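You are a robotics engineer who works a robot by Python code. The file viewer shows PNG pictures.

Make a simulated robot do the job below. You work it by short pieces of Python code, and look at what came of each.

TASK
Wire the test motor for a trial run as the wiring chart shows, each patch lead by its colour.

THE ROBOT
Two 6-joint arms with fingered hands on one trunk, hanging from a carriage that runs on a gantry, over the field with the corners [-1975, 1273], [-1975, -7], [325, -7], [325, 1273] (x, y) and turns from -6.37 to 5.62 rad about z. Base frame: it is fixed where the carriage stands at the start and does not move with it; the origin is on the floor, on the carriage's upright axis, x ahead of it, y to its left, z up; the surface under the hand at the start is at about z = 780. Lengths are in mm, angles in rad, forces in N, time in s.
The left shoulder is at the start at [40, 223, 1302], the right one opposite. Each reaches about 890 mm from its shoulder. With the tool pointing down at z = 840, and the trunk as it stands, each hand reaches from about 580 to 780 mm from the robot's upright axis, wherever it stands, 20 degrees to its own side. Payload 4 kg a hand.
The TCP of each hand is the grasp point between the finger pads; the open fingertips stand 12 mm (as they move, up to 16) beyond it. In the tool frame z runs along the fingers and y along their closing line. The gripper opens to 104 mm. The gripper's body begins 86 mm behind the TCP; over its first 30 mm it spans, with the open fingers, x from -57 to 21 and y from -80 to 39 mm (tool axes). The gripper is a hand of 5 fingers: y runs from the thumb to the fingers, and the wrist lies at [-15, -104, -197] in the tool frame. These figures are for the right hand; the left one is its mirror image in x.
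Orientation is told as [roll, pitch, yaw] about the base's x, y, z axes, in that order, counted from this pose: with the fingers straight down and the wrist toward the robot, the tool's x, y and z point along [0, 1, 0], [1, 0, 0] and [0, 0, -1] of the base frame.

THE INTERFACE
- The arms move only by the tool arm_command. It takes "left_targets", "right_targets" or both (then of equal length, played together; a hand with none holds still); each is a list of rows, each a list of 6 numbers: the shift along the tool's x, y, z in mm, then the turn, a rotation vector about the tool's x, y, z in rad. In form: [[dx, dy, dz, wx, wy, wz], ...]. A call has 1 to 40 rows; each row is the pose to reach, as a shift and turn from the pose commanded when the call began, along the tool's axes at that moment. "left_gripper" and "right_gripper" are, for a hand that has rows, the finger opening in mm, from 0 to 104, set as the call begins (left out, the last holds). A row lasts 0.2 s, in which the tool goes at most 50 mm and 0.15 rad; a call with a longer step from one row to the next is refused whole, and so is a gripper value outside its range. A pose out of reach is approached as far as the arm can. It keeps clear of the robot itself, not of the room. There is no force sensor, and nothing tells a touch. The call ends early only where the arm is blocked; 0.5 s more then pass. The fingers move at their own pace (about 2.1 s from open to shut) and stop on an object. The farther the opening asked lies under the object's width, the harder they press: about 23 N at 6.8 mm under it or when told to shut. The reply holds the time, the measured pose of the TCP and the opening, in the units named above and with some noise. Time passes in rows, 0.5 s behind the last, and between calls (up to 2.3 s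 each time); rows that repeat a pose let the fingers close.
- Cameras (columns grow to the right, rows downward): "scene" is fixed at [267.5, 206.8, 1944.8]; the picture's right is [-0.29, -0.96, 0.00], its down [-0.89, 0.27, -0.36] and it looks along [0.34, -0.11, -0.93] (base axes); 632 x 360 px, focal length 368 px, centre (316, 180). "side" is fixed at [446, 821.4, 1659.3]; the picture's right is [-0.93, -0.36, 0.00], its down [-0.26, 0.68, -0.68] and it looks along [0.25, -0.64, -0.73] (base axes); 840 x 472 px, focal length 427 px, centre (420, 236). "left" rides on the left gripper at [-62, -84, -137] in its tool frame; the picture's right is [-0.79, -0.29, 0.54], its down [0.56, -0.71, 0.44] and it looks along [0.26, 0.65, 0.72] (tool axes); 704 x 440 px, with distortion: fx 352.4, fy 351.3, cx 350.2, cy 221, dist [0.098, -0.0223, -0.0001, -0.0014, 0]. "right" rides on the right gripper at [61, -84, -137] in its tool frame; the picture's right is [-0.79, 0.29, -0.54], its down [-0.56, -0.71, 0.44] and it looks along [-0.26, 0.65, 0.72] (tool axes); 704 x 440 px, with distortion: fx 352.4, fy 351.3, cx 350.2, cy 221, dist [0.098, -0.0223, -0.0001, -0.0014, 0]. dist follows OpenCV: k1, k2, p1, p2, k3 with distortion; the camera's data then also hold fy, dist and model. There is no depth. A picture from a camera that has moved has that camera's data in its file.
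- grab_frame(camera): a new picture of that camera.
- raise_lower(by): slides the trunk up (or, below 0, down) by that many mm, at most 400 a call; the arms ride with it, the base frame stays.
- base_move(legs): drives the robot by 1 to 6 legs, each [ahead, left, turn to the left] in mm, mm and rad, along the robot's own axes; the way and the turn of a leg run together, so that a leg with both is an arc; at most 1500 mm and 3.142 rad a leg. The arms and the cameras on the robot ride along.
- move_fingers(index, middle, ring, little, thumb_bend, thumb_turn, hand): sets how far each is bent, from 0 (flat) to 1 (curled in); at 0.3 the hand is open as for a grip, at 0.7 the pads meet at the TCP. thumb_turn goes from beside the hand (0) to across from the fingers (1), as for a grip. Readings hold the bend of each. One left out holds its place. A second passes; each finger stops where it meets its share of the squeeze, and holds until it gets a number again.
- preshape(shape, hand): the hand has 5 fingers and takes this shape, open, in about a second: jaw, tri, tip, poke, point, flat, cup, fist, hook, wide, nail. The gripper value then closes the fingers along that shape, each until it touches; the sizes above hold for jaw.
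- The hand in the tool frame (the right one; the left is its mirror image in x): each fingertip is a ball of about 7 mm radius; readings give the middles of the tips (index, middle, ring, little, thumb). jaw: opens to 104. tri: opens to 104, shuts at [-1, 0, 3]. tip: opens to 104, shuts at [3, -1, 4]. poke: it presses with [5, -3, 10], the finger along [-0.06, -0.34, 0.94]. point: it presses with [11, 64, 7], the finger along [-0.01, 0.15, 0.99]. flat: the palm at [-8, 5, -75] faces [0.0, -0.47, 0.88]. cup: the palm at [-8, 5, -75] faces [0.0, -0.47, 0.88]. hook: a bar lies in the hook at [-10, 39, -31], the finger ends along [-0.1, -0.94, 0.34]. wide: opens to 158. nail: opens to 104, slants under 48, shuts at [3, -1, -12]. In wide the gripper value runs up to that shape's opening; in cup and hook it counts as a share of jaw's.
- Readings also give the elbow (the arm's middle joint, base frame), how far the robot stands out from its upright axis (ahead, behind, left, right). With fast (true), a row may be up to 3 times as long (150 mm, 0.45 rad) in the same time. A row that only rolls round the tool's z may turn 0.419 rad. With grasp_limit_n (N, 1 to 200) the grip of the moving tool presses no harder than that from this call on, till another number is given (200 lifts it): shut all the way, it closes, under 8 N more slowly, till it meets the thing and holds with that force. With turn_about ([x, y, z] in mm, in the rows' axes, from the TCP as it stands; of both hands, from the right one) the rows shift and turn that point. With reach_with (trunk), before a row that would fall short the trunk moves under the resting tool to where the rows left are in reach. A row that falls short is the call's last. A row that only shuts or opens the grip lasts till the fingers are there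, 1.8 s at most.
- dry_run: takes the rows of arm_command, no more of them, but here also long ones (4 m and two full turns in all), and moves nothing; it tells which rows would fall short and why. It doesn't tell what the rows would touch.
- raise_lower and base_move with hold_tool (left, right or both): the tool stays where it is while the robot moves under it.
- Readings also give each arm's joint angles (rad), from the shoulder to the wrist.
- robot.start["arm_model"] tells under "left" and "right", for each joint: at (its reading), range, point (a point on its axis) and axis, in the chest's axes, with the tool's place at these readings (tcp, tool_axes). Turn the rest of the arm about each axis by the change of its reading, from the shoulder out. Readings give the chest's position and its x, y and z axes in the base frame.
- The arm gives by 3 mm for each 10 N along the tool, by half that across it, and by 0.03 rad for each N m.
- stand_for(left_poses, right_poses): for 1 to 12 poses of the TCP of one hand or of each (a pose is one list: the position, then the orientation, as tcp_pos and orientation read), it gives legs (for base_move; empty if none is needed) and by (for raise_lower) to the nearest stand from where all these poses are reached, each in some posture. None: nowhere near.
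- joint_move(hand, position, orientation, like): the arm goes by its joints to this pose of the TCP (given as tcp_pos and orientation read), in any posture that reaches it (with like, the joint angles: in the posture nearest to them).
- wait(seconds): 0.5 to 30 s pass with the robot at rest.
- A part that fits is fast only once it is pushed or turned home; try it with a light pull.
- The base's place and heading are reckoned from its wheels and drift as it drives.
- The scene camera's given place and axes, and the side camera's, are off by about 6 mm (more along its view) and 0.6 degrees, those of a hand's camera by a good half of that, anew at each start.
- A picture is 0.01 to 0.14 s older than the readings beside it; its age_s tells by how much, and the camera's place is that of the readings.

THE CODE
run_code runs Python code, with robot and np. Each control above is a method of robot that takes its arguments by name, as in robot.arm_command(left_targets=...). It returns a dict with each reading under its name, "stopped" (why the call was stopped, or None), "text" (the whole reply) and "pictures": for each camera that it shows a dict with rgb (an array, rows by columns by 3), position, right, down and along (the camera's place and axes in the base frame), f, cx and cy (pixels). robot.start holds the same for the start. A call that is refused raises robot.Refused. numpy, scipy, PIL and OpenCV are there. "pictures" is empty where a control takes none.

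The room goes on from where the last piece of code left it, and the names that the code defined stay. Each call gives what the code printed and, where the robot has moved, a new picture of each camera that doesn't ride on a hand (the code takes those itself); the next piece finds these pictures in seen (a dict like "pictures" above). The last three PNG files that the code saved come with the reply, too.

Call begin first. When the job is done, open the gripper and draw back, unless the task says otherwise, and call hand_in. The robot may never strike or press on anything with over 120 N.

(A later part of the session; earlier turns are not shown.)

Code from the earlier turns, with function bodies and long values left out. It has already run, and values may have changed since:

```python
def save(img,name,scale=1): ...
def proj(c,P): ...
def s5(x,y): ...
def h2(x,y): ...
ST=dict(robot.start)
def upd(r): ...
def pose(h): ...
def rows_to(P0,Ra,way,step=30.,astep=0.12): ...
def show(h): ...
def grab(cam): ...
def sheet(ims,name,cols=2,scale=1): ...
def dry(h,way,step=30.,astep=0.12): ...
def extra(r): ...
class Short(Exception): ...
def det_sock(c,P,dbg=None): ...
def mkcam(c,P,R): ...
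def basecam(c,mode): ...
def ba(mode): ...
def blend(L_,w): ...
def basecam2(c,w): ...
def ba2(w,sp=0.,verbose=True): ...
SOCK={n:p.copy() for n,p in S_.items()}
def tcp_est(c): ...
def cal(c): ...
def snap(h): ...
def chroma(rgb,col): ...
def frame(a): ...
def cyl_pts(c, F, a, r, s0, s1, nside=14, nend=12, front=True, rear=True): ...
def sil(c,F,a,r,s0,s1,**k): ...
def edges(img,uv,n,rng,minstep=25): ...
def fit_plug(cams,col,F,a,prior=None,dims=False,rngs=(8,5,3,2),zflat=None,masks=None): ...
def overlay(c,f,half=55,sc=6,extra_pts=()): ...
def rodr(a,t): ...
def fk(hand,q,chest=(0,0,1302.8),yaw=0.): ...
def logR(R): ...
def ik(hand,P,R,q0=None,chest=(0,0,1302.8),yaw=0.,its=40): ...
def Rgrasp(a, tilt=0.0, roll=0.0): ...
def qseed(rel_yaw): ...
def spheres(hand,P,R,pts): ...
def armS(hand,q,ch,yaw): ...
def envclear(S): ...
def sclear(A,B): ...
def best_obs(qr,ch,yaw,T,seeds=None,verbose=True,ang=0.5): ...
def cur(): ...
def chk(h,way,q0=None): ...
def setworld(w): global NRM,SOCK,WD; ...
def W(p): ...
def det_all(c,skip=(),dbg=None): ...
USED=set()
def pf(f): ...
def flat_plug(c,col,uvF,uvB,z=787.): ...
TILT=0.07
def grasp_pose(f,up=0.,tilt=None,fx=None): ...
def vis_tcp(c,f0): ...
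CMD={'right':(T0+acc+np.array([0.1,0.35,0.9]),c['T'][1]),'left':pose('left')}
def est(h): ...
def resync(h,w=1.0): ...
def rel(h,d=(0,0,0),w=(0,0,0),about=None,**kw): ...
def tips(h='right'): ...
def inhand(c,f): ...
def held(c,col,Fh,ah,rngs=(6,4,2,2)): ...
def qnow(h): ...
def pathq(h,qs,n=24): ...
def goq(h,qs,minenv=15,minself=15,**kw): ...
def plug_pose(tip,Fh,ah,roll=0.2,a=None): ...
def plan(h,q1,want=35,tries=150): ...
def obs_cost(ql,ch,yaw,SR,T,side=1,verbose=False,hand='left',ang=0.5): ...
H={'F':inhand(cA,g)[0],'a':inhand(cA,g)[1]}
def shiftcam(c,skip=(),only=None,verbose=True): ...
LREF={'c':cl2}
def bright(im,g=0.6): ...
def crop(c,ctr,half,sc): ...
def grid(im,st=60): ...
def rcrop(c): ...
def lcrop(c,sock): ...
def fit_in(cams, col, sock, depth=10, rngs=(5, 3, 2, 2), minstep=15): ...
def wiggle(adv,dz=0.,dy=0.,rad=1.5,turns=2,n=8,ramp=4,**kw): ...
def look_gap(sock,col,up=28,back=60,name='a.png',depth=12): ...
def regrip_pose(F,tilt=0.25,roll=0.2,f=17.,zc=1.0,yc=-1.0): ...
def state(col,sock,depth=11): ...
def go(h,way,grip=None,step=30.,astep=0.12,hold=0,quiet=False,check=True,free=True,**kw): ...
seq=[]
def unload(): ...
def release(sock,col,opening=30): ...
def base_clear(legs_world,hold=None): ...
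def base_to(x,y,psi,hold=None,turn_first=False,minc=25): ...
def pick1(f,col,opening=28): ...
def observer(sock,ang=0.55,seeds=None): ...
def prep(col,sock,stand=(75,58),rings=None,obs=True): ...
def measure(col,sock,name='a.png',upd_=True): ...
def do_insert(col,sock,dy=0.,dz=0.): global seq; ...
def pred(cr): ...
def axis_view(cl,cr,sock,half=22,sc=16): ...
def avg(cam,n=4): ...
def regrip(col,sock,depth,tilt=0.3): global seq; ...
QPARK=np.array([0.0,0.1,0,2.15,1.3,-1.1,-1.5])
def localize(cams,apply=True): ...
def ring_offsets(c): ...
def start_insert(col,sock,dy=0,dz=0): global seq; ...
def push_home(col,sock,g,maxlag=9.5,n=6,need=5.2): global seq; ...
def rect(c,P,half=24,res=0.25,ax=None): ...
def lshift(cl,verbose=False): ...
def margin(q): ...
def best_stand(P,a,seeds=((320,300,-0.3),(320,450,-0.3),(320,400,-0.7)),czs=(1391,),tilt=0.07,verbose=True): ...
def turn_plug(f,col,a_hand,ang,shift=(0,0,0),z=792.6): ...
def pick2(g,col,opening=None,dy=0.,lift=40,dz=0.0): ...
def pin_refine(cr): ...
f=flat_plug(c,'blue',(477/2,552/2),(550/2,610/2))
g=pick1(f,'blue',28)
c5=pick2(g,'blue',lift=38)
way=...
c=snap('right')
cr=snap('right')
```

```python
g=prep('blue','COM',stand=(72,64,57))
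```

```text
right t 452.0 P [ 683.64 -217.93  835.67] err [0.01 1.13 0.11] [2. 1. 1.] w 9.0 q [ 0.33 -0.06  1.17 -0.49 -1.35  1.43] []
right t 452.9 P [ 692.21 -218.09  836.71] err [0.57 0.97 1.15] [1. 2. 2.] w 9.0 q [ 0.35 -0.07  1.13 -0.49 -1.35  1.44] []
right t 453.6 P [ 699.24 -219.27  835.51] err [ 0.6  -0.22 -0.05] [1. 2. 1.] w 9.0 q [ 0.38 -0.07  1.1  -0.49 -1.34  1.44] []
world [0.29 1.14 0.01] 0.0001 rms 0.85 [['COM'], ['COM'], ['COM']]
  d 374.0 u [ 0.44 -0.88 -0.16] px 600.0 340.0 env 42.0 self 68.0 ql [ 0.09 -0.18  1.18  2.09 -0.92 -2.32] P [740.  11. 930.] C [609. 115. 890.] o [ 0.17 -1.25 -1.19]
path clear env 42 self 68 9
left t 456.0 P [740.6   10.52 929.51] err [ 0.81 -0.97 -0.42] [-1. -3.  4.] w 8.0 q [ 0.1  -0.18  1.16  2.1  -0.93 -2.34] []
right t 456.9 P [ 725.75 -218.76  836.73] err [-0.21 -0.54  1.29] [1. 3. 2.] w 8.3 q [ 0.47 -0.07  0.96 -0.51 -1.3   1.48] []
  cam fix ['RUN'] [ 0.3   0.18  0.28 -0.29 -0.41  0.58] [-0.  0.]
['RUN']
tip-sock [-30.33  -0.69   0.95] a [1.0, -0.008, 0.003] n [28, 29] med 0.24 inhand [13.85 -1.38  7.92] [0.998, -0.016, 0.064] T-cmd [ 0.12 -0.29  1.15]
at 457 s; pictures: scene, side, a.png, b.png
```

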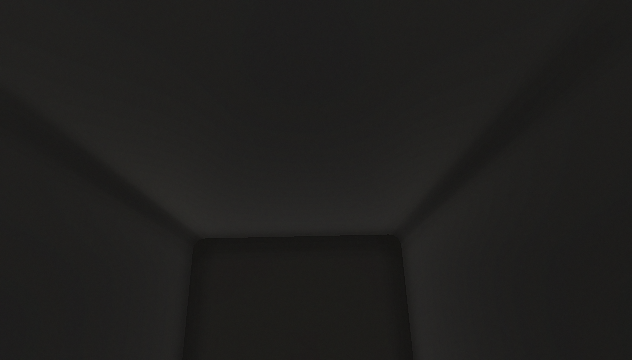

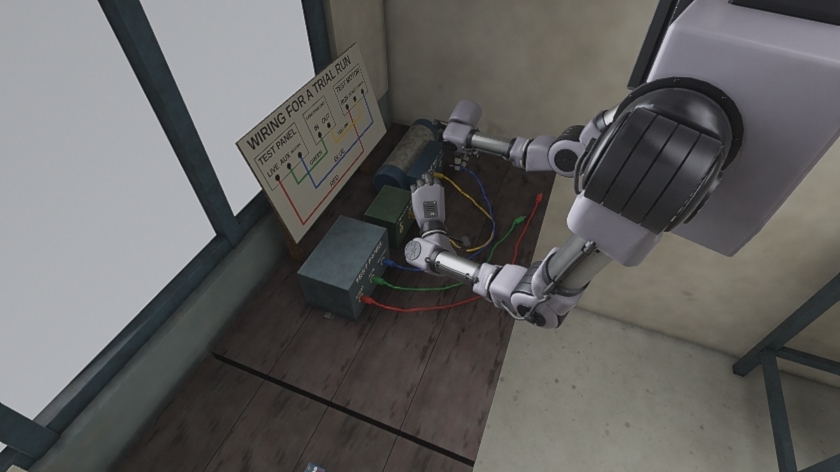

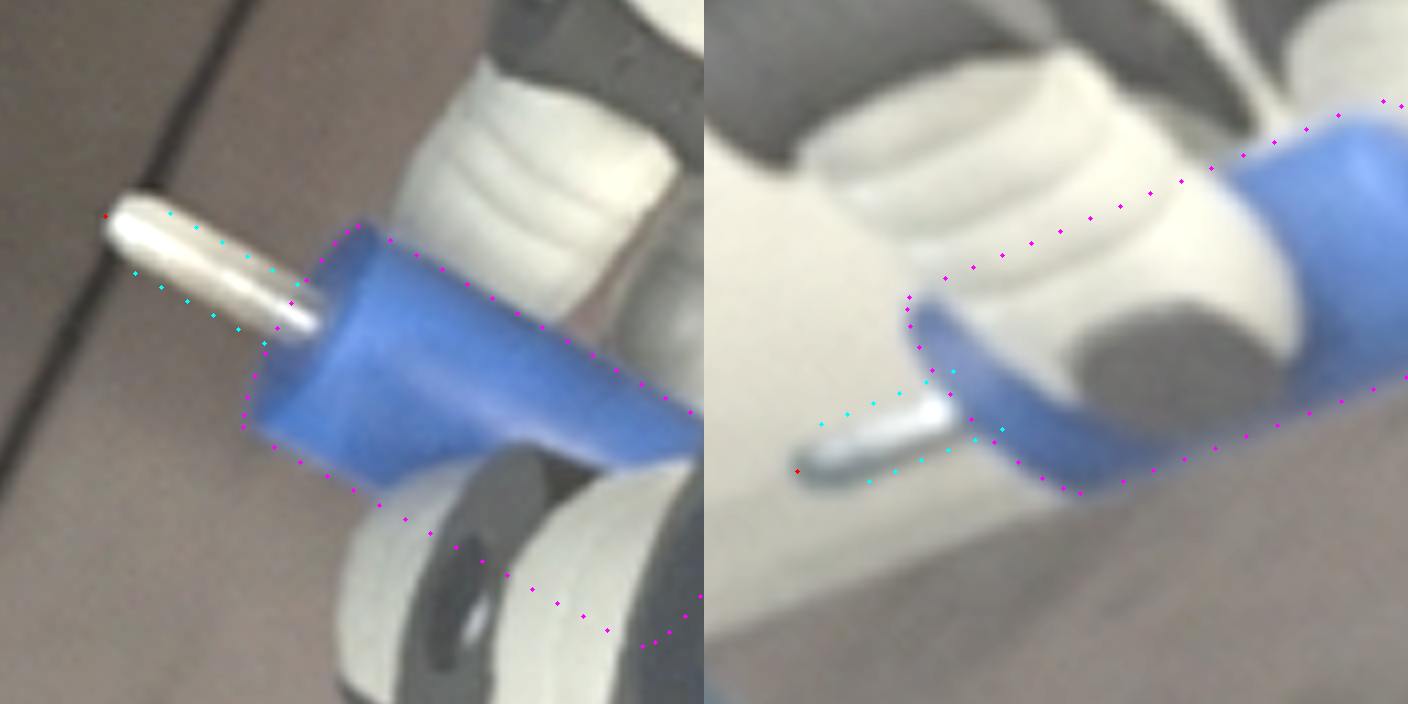

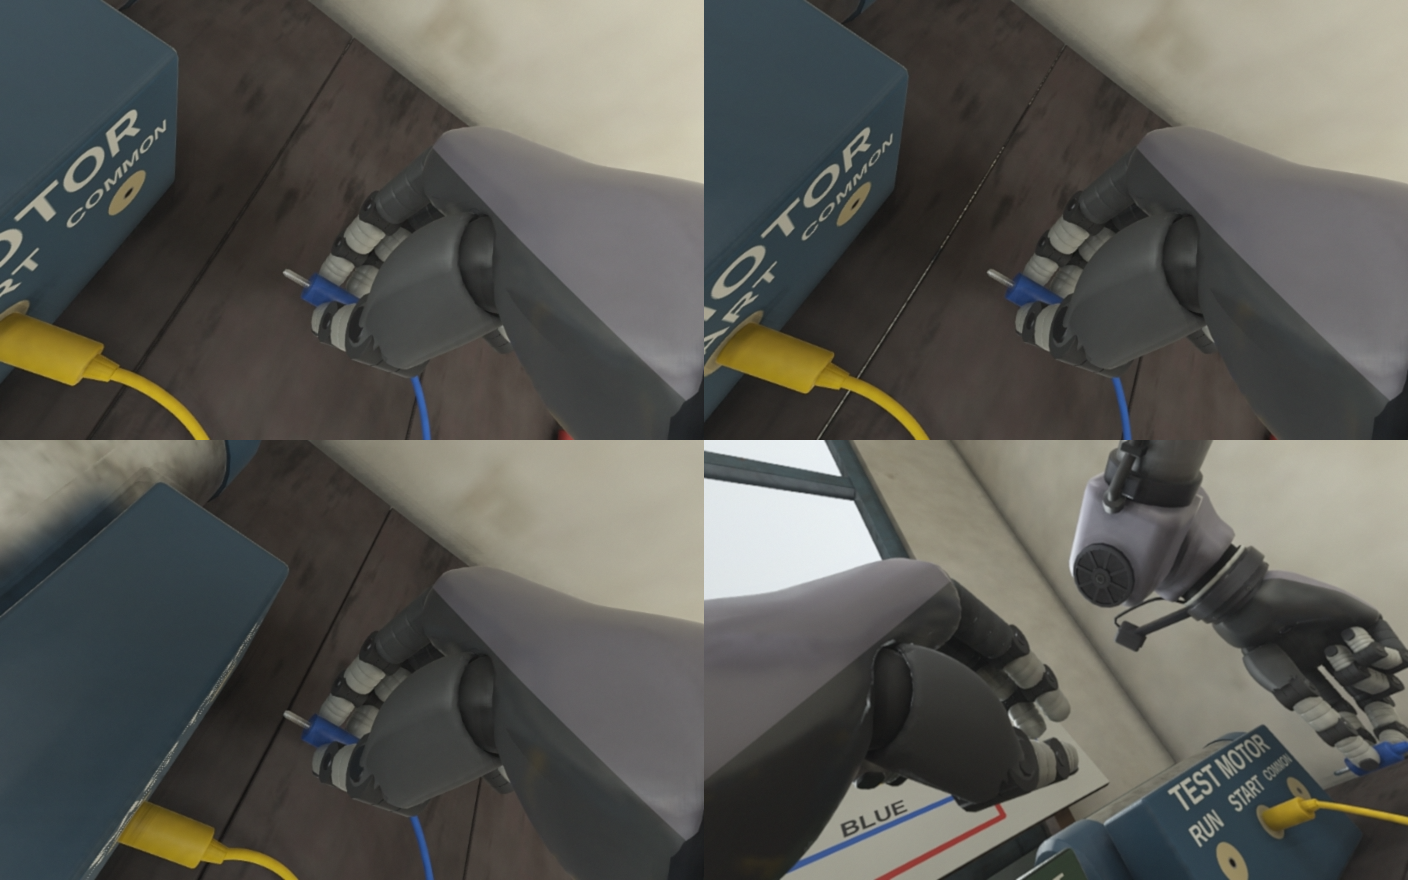

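```python
pin_refine(snap('right'))
print(det_all(LREF['c'],USED), proj(LREF['c'],SOCK['COM'])[0])
LREF['rings']=['RUN']
start_insert('blue','COM')
```

```text
pin dy 0.59 sides 0.96 -1.23
  pin dy 0.01 sides -0.1 -0.12
{'F': array([13.85, -1.05,  7.92]), 'a': array([1.  , 0.02, 0.06])}
{'RUN': array([527.13, 421.16])} [594.38 349.43]
right t 458.3 P [ 752.66 -220.55  835.99] err [ 0.21 -2.26  0.03] [ 2. -1. -3.] w 7.2 q [ 0.56 -0.08  0.8  -0.51 -1.23  1.48] []
pred tip [-3.68 -2.47  0.62]
at 458 s; pictures: scene, side, a.png, b.png
```

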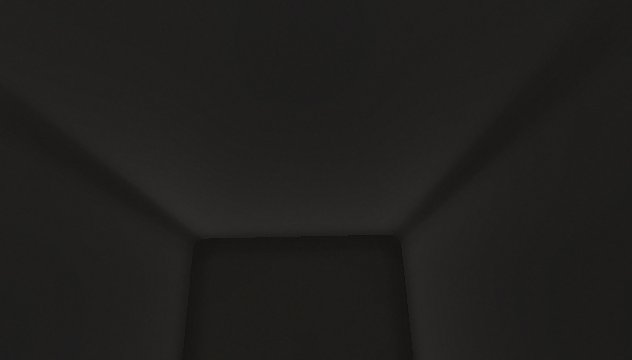

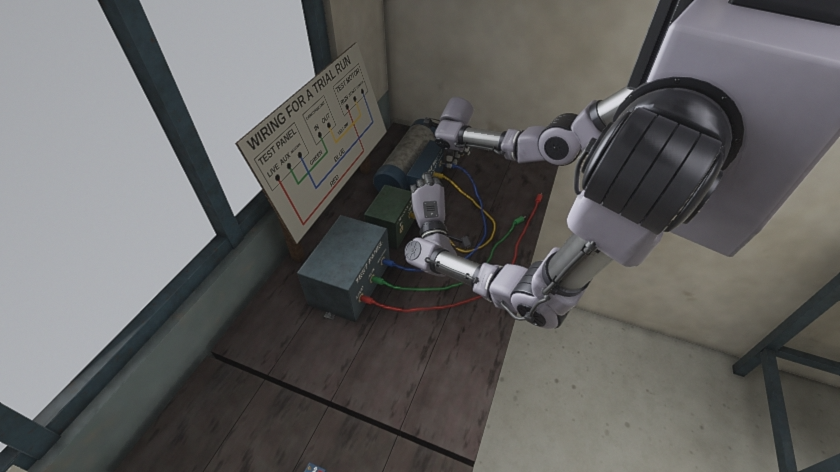

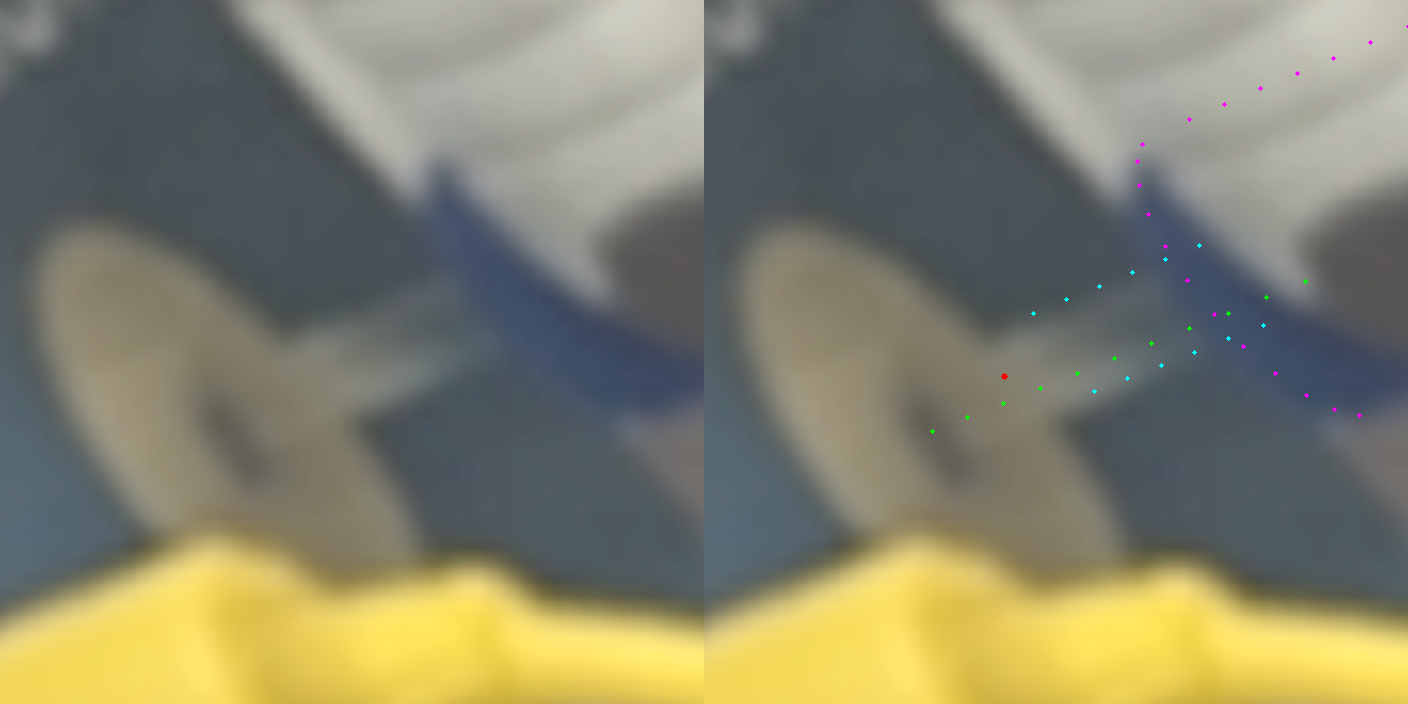

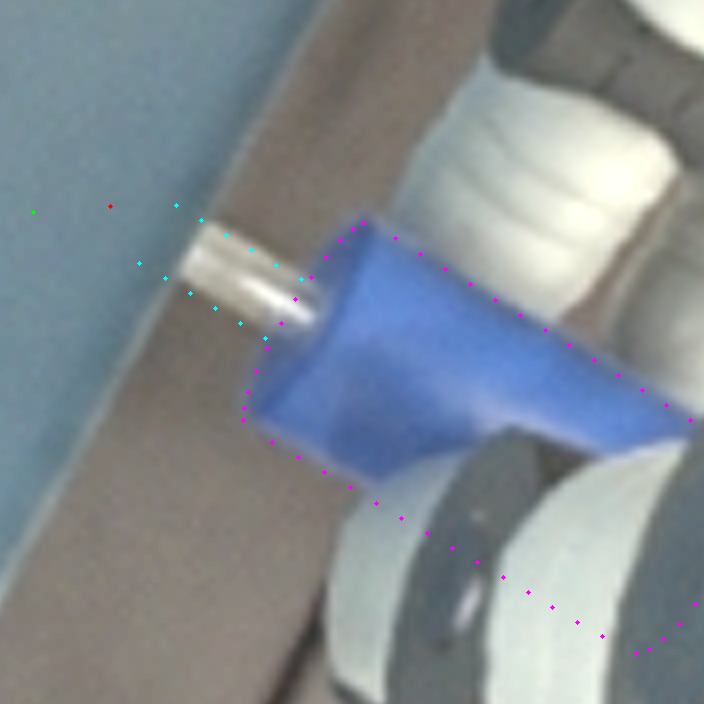

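```python
start_insert('blue','COM',dy=1.7,dz=-0.2)
print(pred(snap('right'))['F']+14*pred(snap('right'))['a']-SOCK['COM'])
```

```text
right t 458.9 P [ 753.58 -217.35  835.7 ] err [ 1.12 -0.75 -0.06] [ 0.  0. -2.] w 7.2 q [ 0.56 -0.08  0.8  -0.52 -1.23  1.49] []
pred tip [-2.97  0.97  0.02]
[-2.97  0.97  0.02]
at 459 s; pictures: scene, side, a.png, b.png
```

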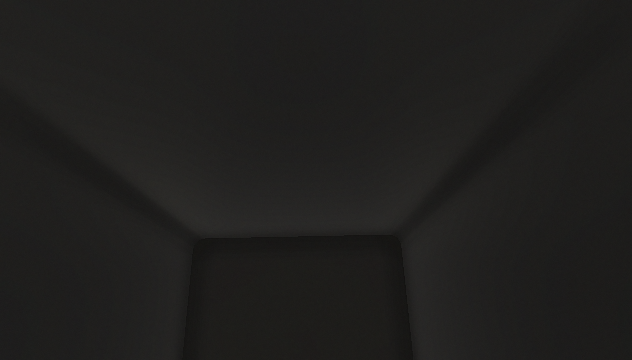

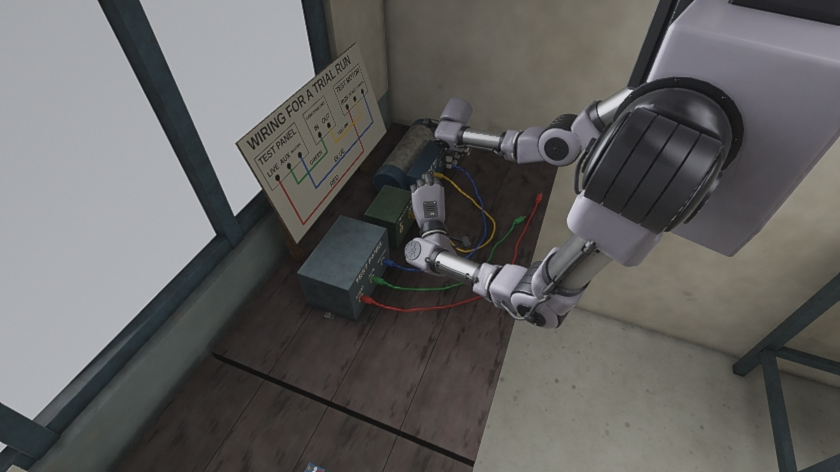

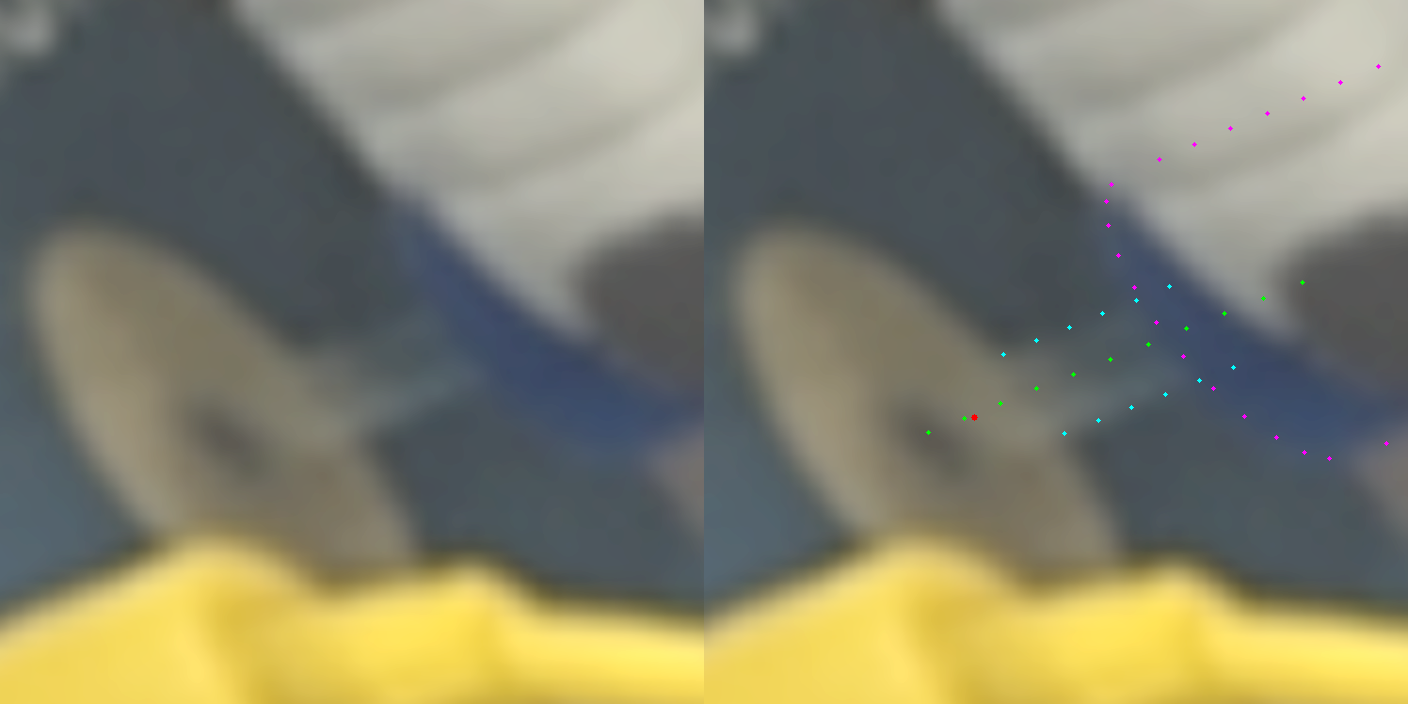

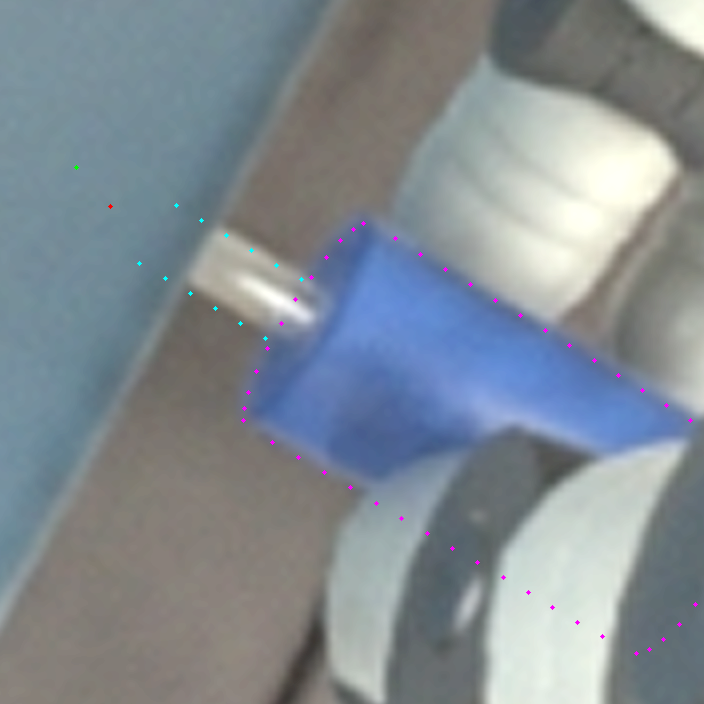

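```python
g=do_insert('blue','COM',dy=0.9,dz=-0.1)
```

```text
right t 461.1 P [ 760.5  -218.01  836.04] err [-1.95 -0.61 -0.82] [-1.  2. -5.] w 7.3 q [ 0.59 -0.08  0.74 -0.52 -1.21  1.5 ] []
  depth 4.87 a [1.0, -0.001, -0.02] n [17, 30] med 0.27
(array([14.62, -0.56,  7.82]), array([1.  , 0.02, 0.08]))
right t 463.1 P [ 764.46 -217.66  837.65] err [-2.99 -0.26 -0.21] [-1.  5. -5.] w 8.4 q [ 0.62 -0.09  0.7  -0.53 -1.2   1.52] []
  depth 8.89 a [1.0, 0.018, -0.011] n [10, 27] med 0.26
(array([14.56, -0.18,  9.  ]), array([ 1.  , -0.  ,  0.07]))
w 8.4 tips [[6.0, 11.1, 4.4], [-10.1, 11.0, 3.3], [-0.6, -11.0, 3.0]]
at 463 s; pictures: scene, side, b.png
```

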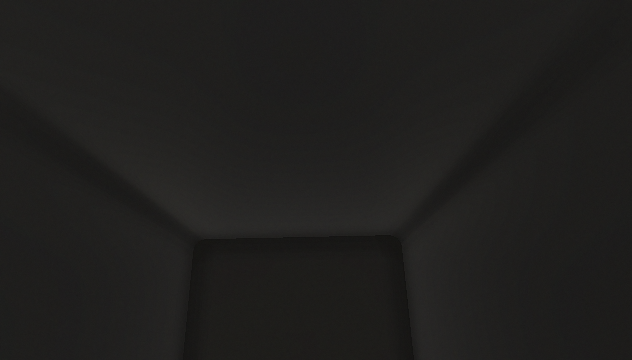

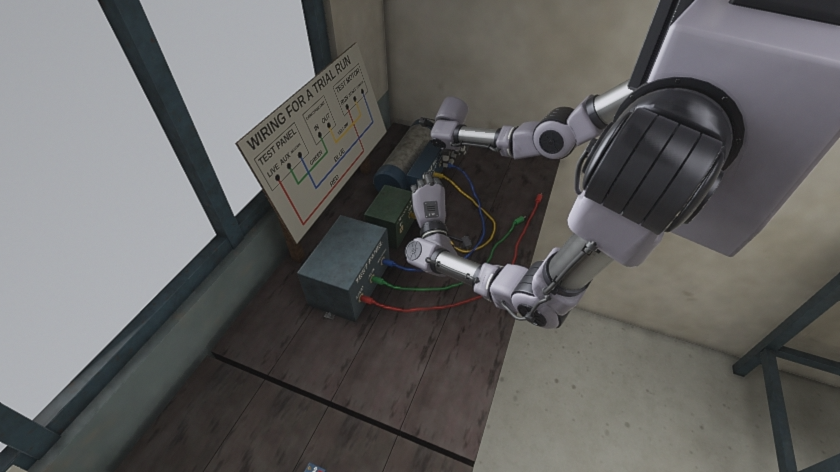

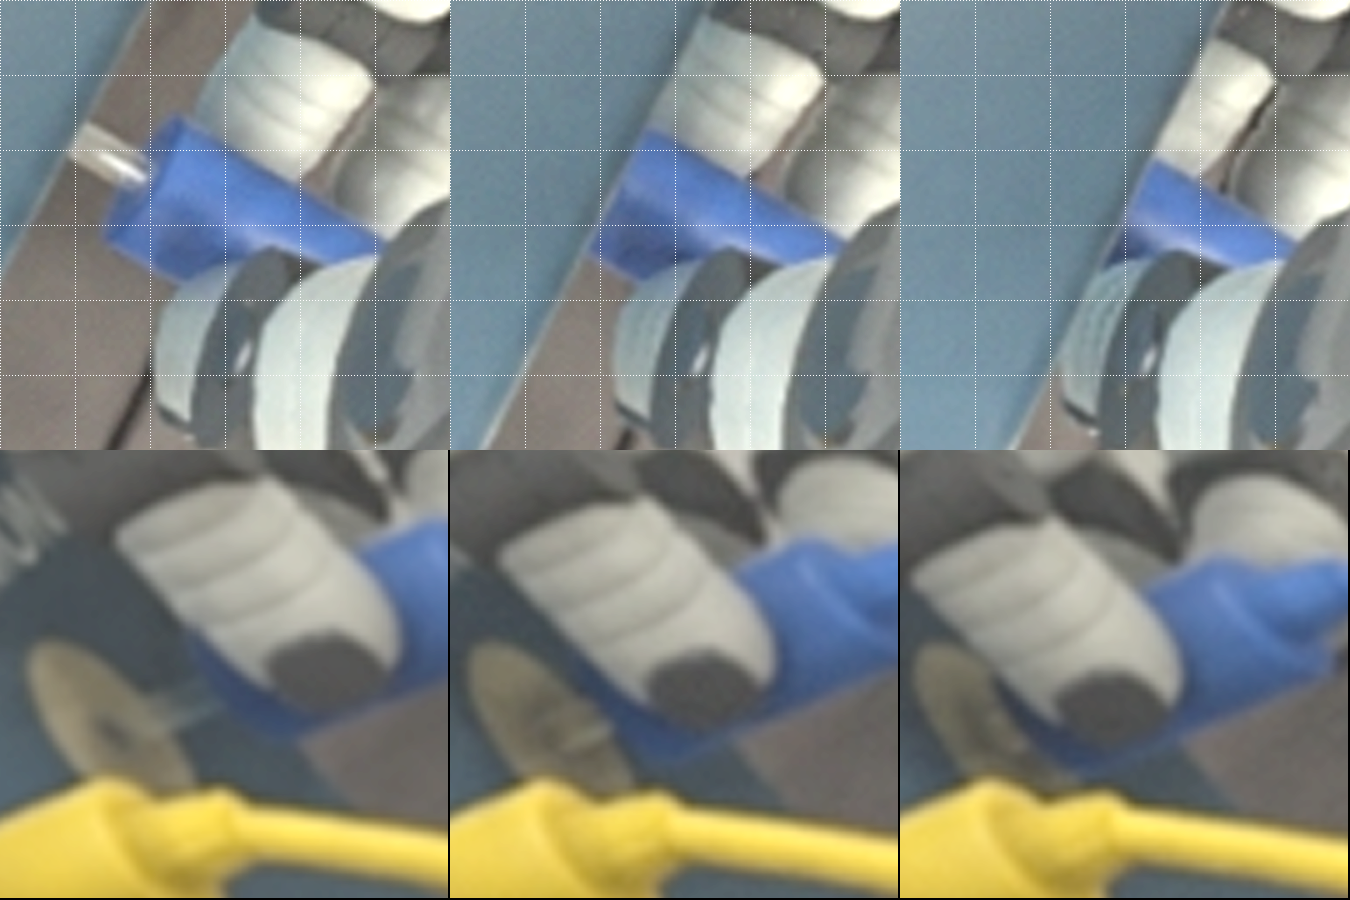

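```python
rel('right',NRM*1.0+np.array([0,0,0.2]),hold=1,free=False)
g=regrip('blue','COM',9.0)
```

```text
right t 463.6 P [ 765.42 -217.03  836.32] err [-3.03  0.36 -1.74] [-0.  5. -5.] w 8.4 q [ 0.62 -0.09  0.69 -0.53 -1.19  1.52] []
right t 464.6 P [ 764.26 -217.16  835.9 ] err [-1.41 -0.09 -0.56] [-0.  2. -5.] w 8.4 q [ 0.61 -0.08  0.71 -0.53 -1.2   1.51] []
right t 466.4 P [ 765.44 -217.23  836.56] err [-0.22 -0.17  0.1 ] [ 1.  1. -4.] w 32.0 q [ 0.61 -0.09  0.7  -0.53 -1.2   1.51] []
right t 467.7 P [ 757.73 -216.83  854.71] err [-0.05  0.41  0.49] [-5.  3.  4.] w 32.0 q [ 0.41 -0.08  1.07 -0.5  -1.15  1.56] []
  depth 8.5 a [1.0, 0.007, 0.025] n [48, 42] med 0.32
right t 469.0 P [ 760.26 -217.    832.17] err [-1.02  0.24 -0.05] [-4.  4.  5.] w 32.0 q [ 0.43 -0.08  0.95 -0.51 -1.07  1.61] []
  depth 7.91 a [1.0, 0.01, 0.022] n [49, 16] med 0.21
(array([15.76, -0.98,  8.75]), array([ 0.96, -0.01,  0.27]))
at 470 s; pictures: scene, side, b.png
```

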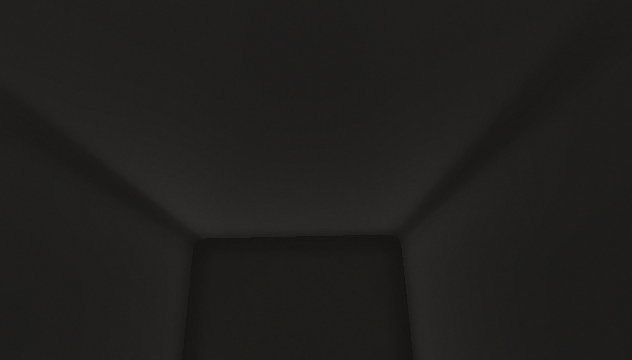

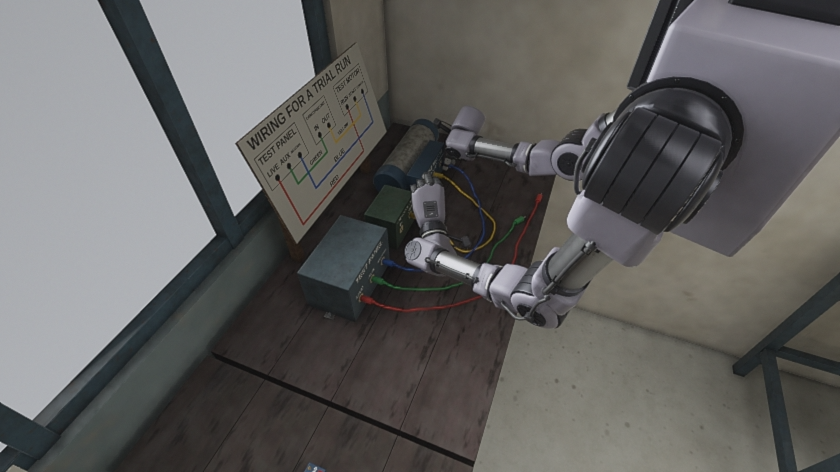

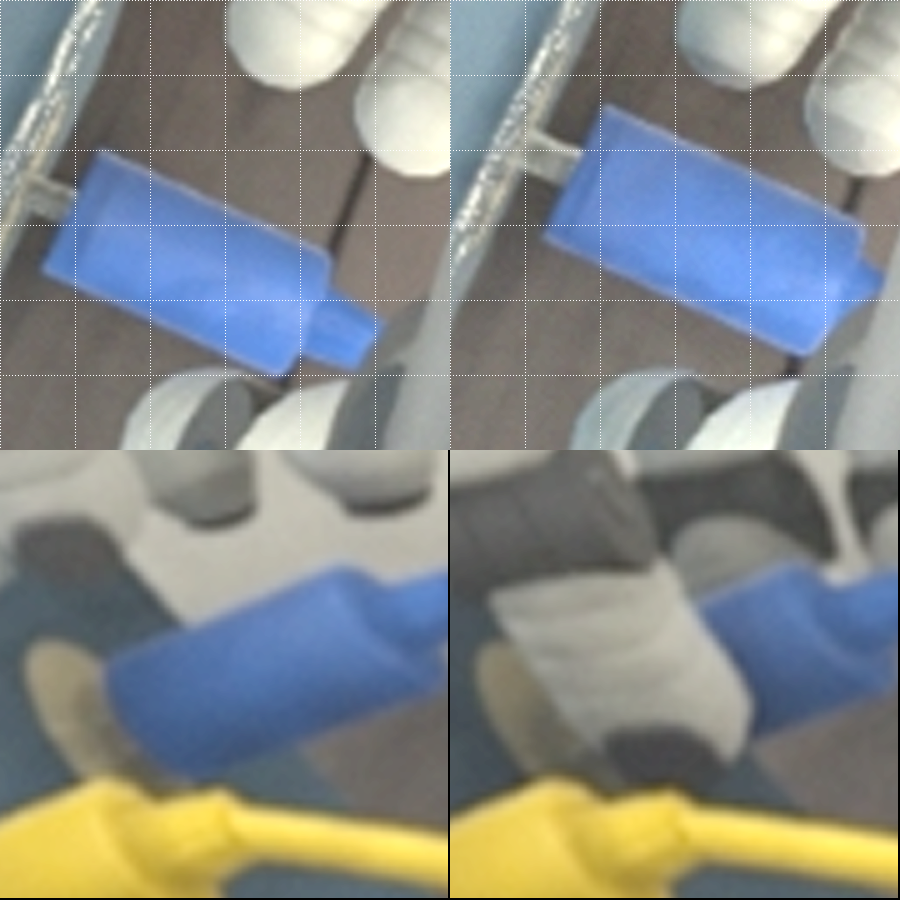

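```python
g=push_home('blue','COM',g)
```

```text
right t 471.4 P [ 761.29 -216.36  833.31] err [0.36 0.81 1.08] [-3.  2.  3.] w 9.2 q [ 0.43 -0.08  0.96 -0.51 -1.07  1.61] []
w 9.2 tips [[6.8, 11.7, 2.5], [-10.2, 11.2, 3.6], [-0.9, -11.1, 1.7]]
  depth 8.43 a [1.0, 0.021, -0.008] n [35, 26] med 0.19
right t 473.0 P [ 761.83 -218.48  832.16] err [-2.09 -1.31 -1.02] [ 2. -4.  5.] w 8.9 q [ 0.44 -0.07  0.95 -0.5  -1.06  1.61] []
  depth 8.34 a [0.996, 0.078, 0.037] n [34, 25] med 0.43
  lag 2.1 adv 0.8
right t 474.3 P [ 762.82 -217.7   833.2 ] err [-4.11 -0.53 -1.58] [ 3. -0.  2.] w 9.4 q [ 0.45 -0.07  0.94 -0.5  -1.06  1.61] []
no rings
  depth 8.86 a [0.998, 0.061, -0.024] n [31, 12] med 0.28
  lag 4.1 adv 1.5
right t 475.6 P [ 763.78 -216.68  834.01] err [-6.14  0.48 -1.39] [3. 2. 3.] w 9.4 q [ 0.45 -0.07  0.93 -0.5  -1.07  1.61] []
no rings
  depth 9.32 a [0.999, 0.02, -0.051] n [35, 12] med 0.26
  lag 6.1 adv 2.2
right t 476.9 P [ 766.46 -217.85  833.84] err [-6.47 -0.69 -1.96] [1. 3. 3.] w 9.3 q [ 0.46 -0.08  0.92 -0.51 -1.06  1.61] []
no rings
  depth 16.74 a [0.997, 0.061, -0.047] n [15, 32] med 0.28
  lag 6.5 adv 5.3
w 9.3 tips [[7.3, 10.6, 2.9], [-10.2, 10.7, 2.0], [0.0, -10.2, 2.3]]
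at 477 s; pictures: scene, side, c.png
```

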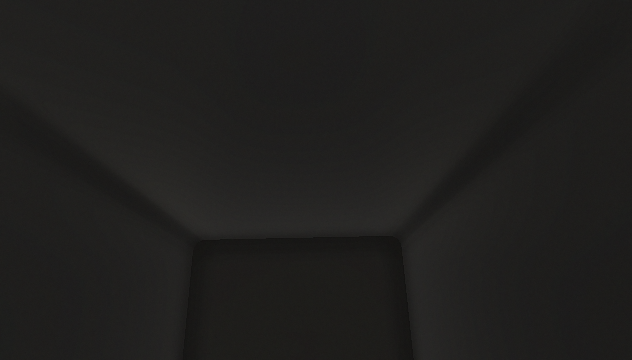

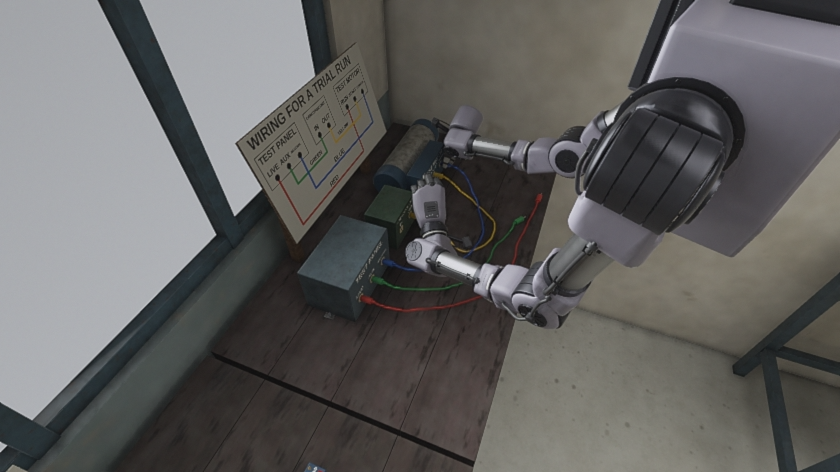

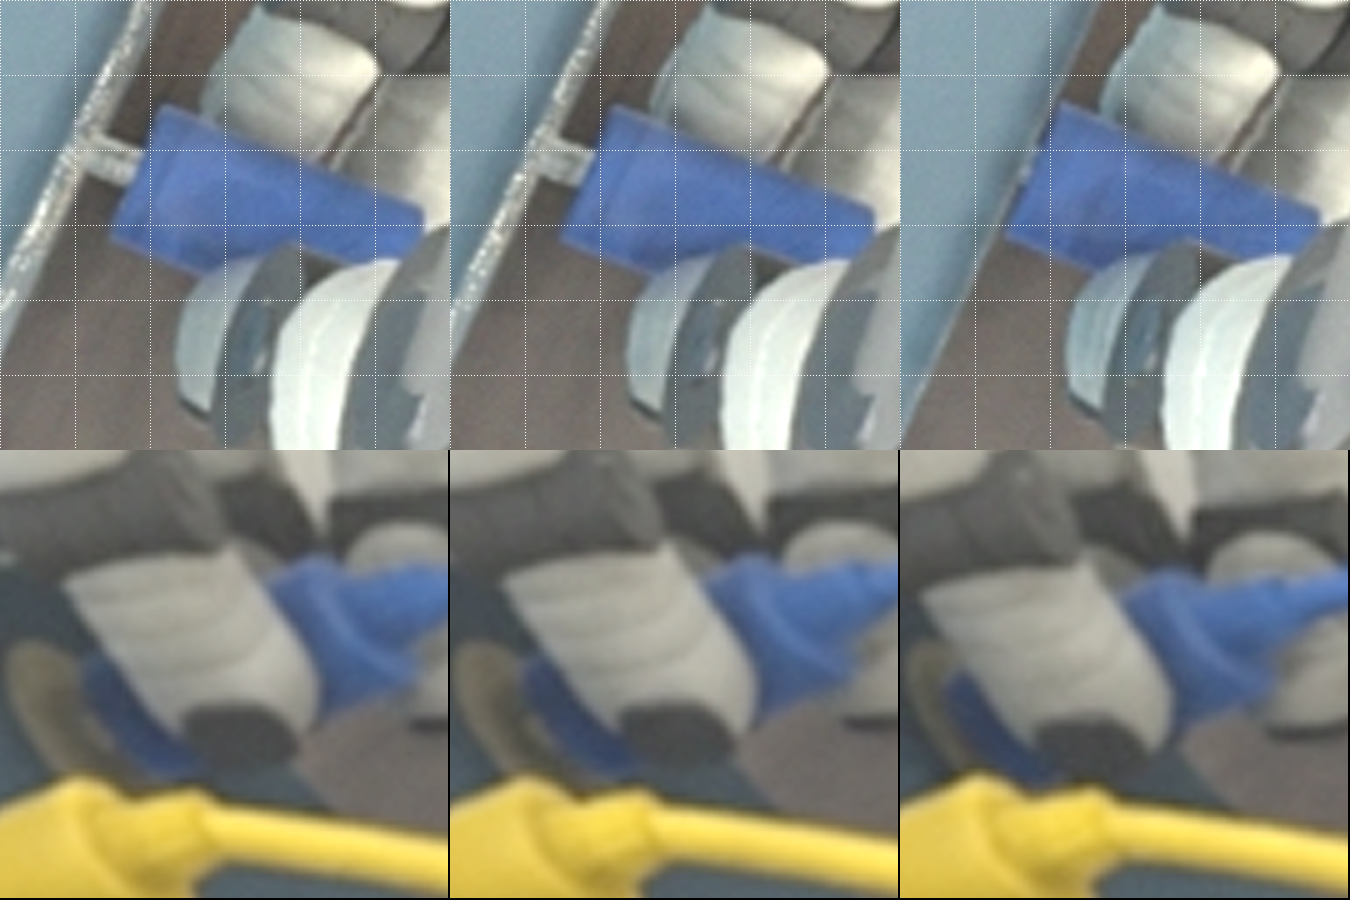

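```python
x0=seq[0][0]['T'][0]@NRM
rel('right',NRM*2.5+np.array([0,0,0.5]),step=1,hold=2,free=False); g=state('blue','COM',13.5)
print('lag',(CMD['right'][0]-est('right')[0])@NRM,'adv',seq[-1][0]['T'][0]@NRM-x0)
sheet([rcrop(a) for a,b in seq[-3:]]+[lcrop(b,'COM') for a,b in seq[-3:]],'c.png',3)
```

```text
right t 478.0 P [ 767.59 -216.75  833.69] err [-7.83  0.41 -2.61] [1. 4. 3.] w 9.3 q [ 0.47 -0.08  0.91 -0.51 -1.06  1.62] []
no rings
  depth 12.82 a [0.998, 0.01, -0.057] n [25, 14] med 0.21
lag 7.834663775438026 adv 6.152276935556074
at 478 s; pictures: scene, side, c.png
```

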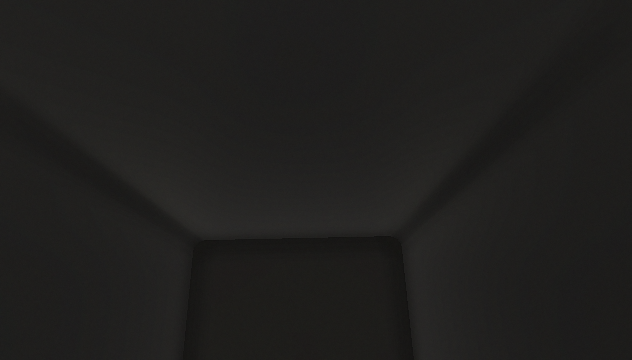

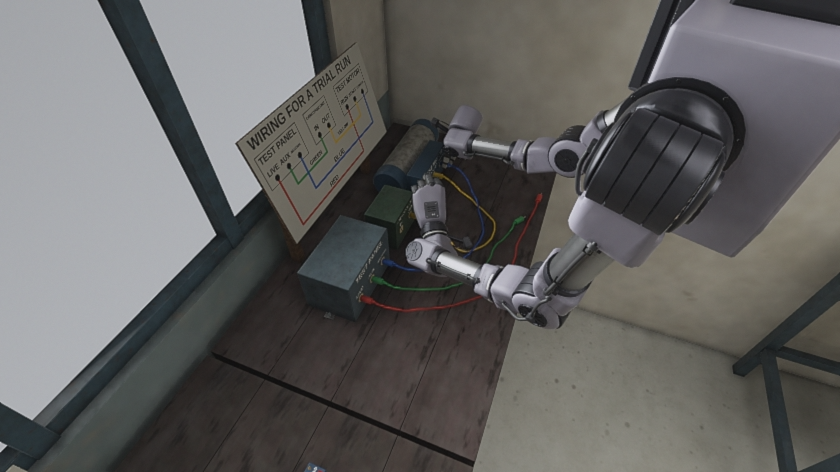

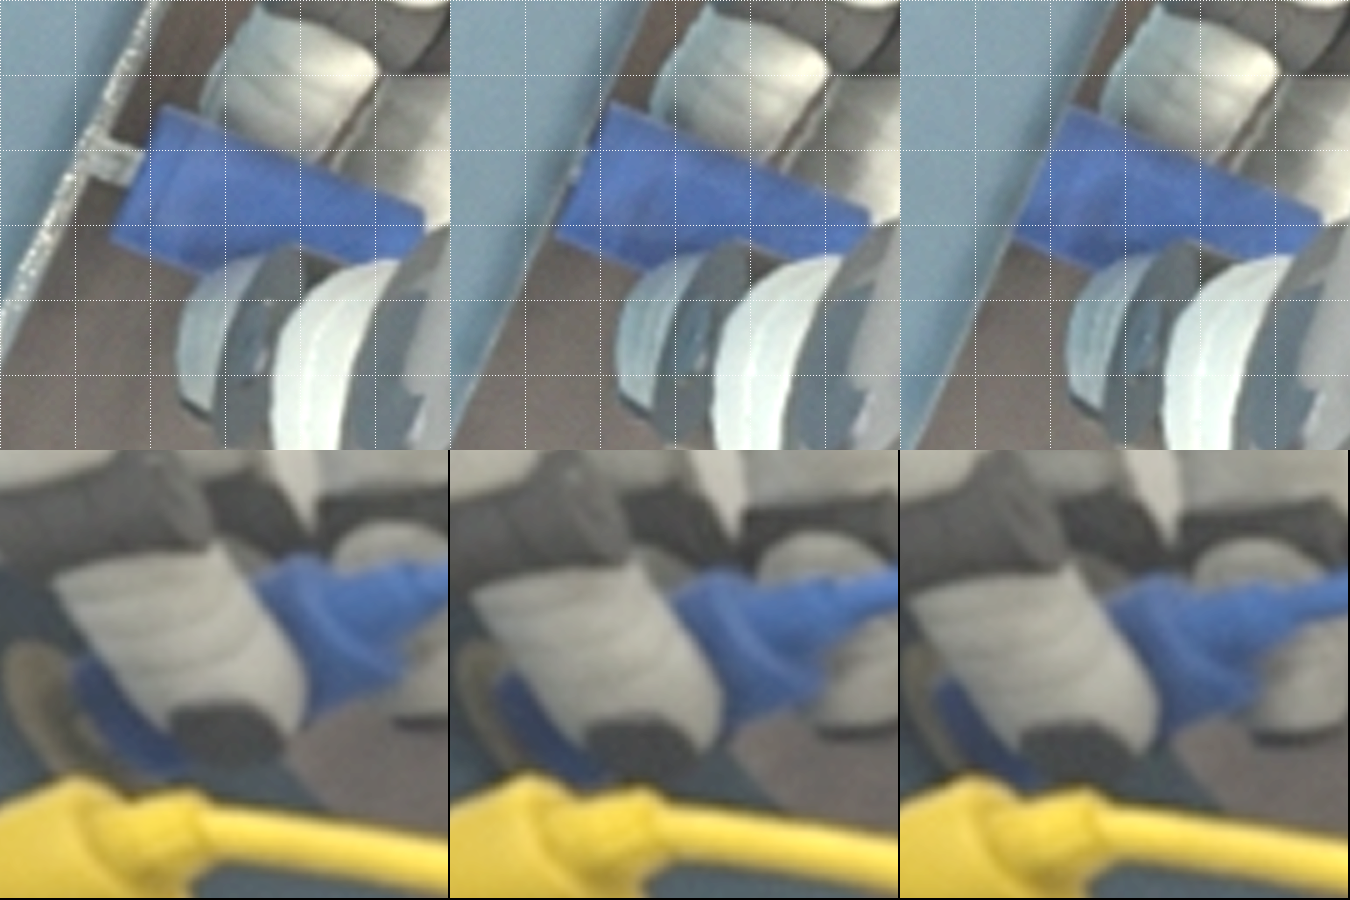

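```python
g=release('COM','blue')
```

```text
right t 479.2 P [ 767.02 -217.73  833.33] err [-1.2  -0.94 -0.57] [ 1. -2.  5.] w 9.0 q [ 0.46 -0.08  0.92 -0.51 -1.06  1.61] []
right t 481.0 P [ 768.09 -218.18  833.92] err [-0.13 -1.39  0.03] [-0. -3.  3.] w 29.6 q [ 0.46 -0.08  0.92 -0.51 -1.06  1.62] []
right t 482.2 P [ 759.38 -217.56  861.4 ] err [ 1.23 -0.08 -0.51] [ 0. -4. -0.] w 29.6 q [ 0.41 -0.08  1.09 -0.48 -1.16  1.55] []
right t 483.3 P [ 729.2  -219.02  861.68] err [-0.55  0.62  0.36] [ 2. -4. -5.] w 29.6 q [ 0.46 -0.08  1.05 -0.5  -1.36  1.42] []
cam [ -4.46  50.44 190.46]
  depth 13.64 a [0.999, 0.028, 0.023] n [48, 41] med 0.34
F [ 784.3  -216.21  828.59] a [1.0, 0.005, -0.004] n [46, 37] med 0.2 rb 7.0
front-socket [-0.45 -0.57 -0.74]
at 483 s; pictures: scene, side, a.png
```

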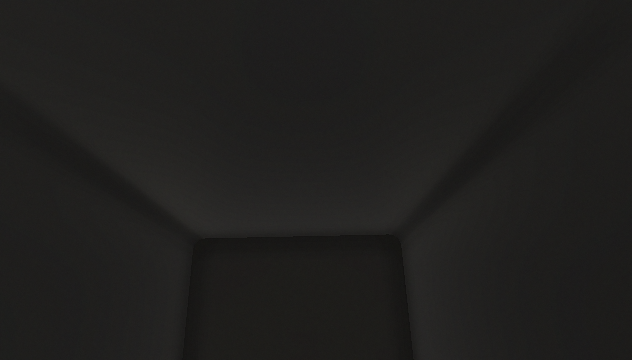

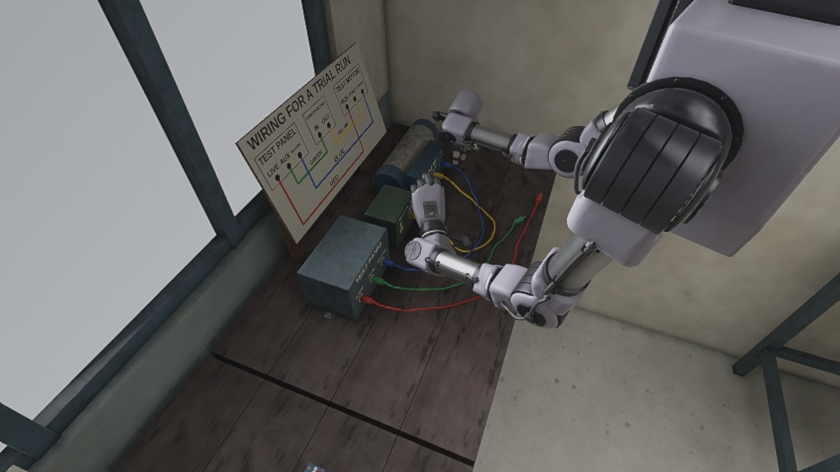

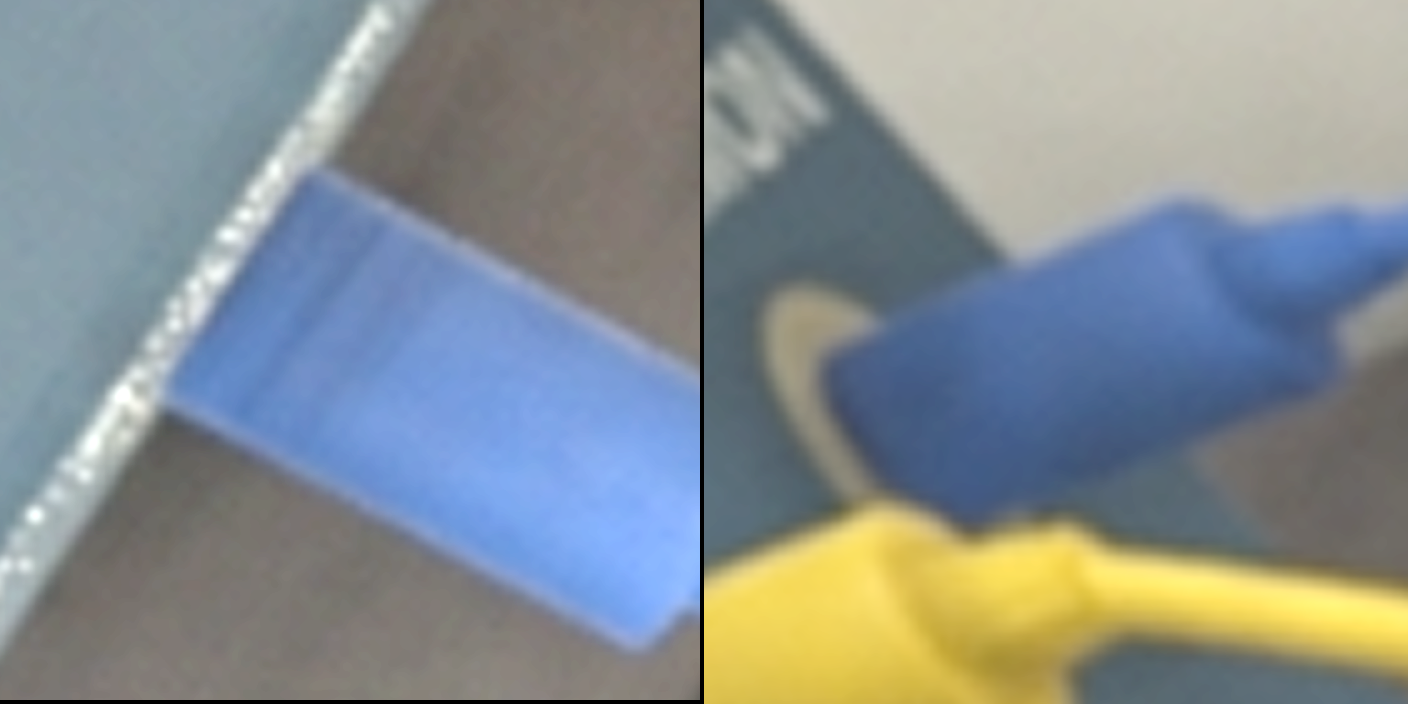

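```python
USED.add('COM')
c0=snap('right')
goq('left',plan('left',QPARK,tries=60))
go('right',[((690,-220,900),Rgrasp((1,0,0),TILT,0.2)),((630,-220,915),Rgrasp((1,-0.3,0),TILT,0.2))],hold=1)
c=snap('right'); sheet([c0,c],'a.png',2)
```

```text
path clear env 44 self 80 9
left t 485.7 P [ 757.14  156.13 1099.49] err [ 0.16 -2.88  2.08] [-0.  4.  2.] w 8.0 q [ 0.01  0.09  2.15  1.28 -1.11 -1.49] []
right t 487.2 P [ 631.08 -219.92  918.17] err [1.08 0.08 3.17] [ 1. -7. -4.] w 29.3 q [ 0.23 -0.06  1.56 -0.51 -1.72  1.53] []
at 487 s; pictures: scene, side, a.png
```

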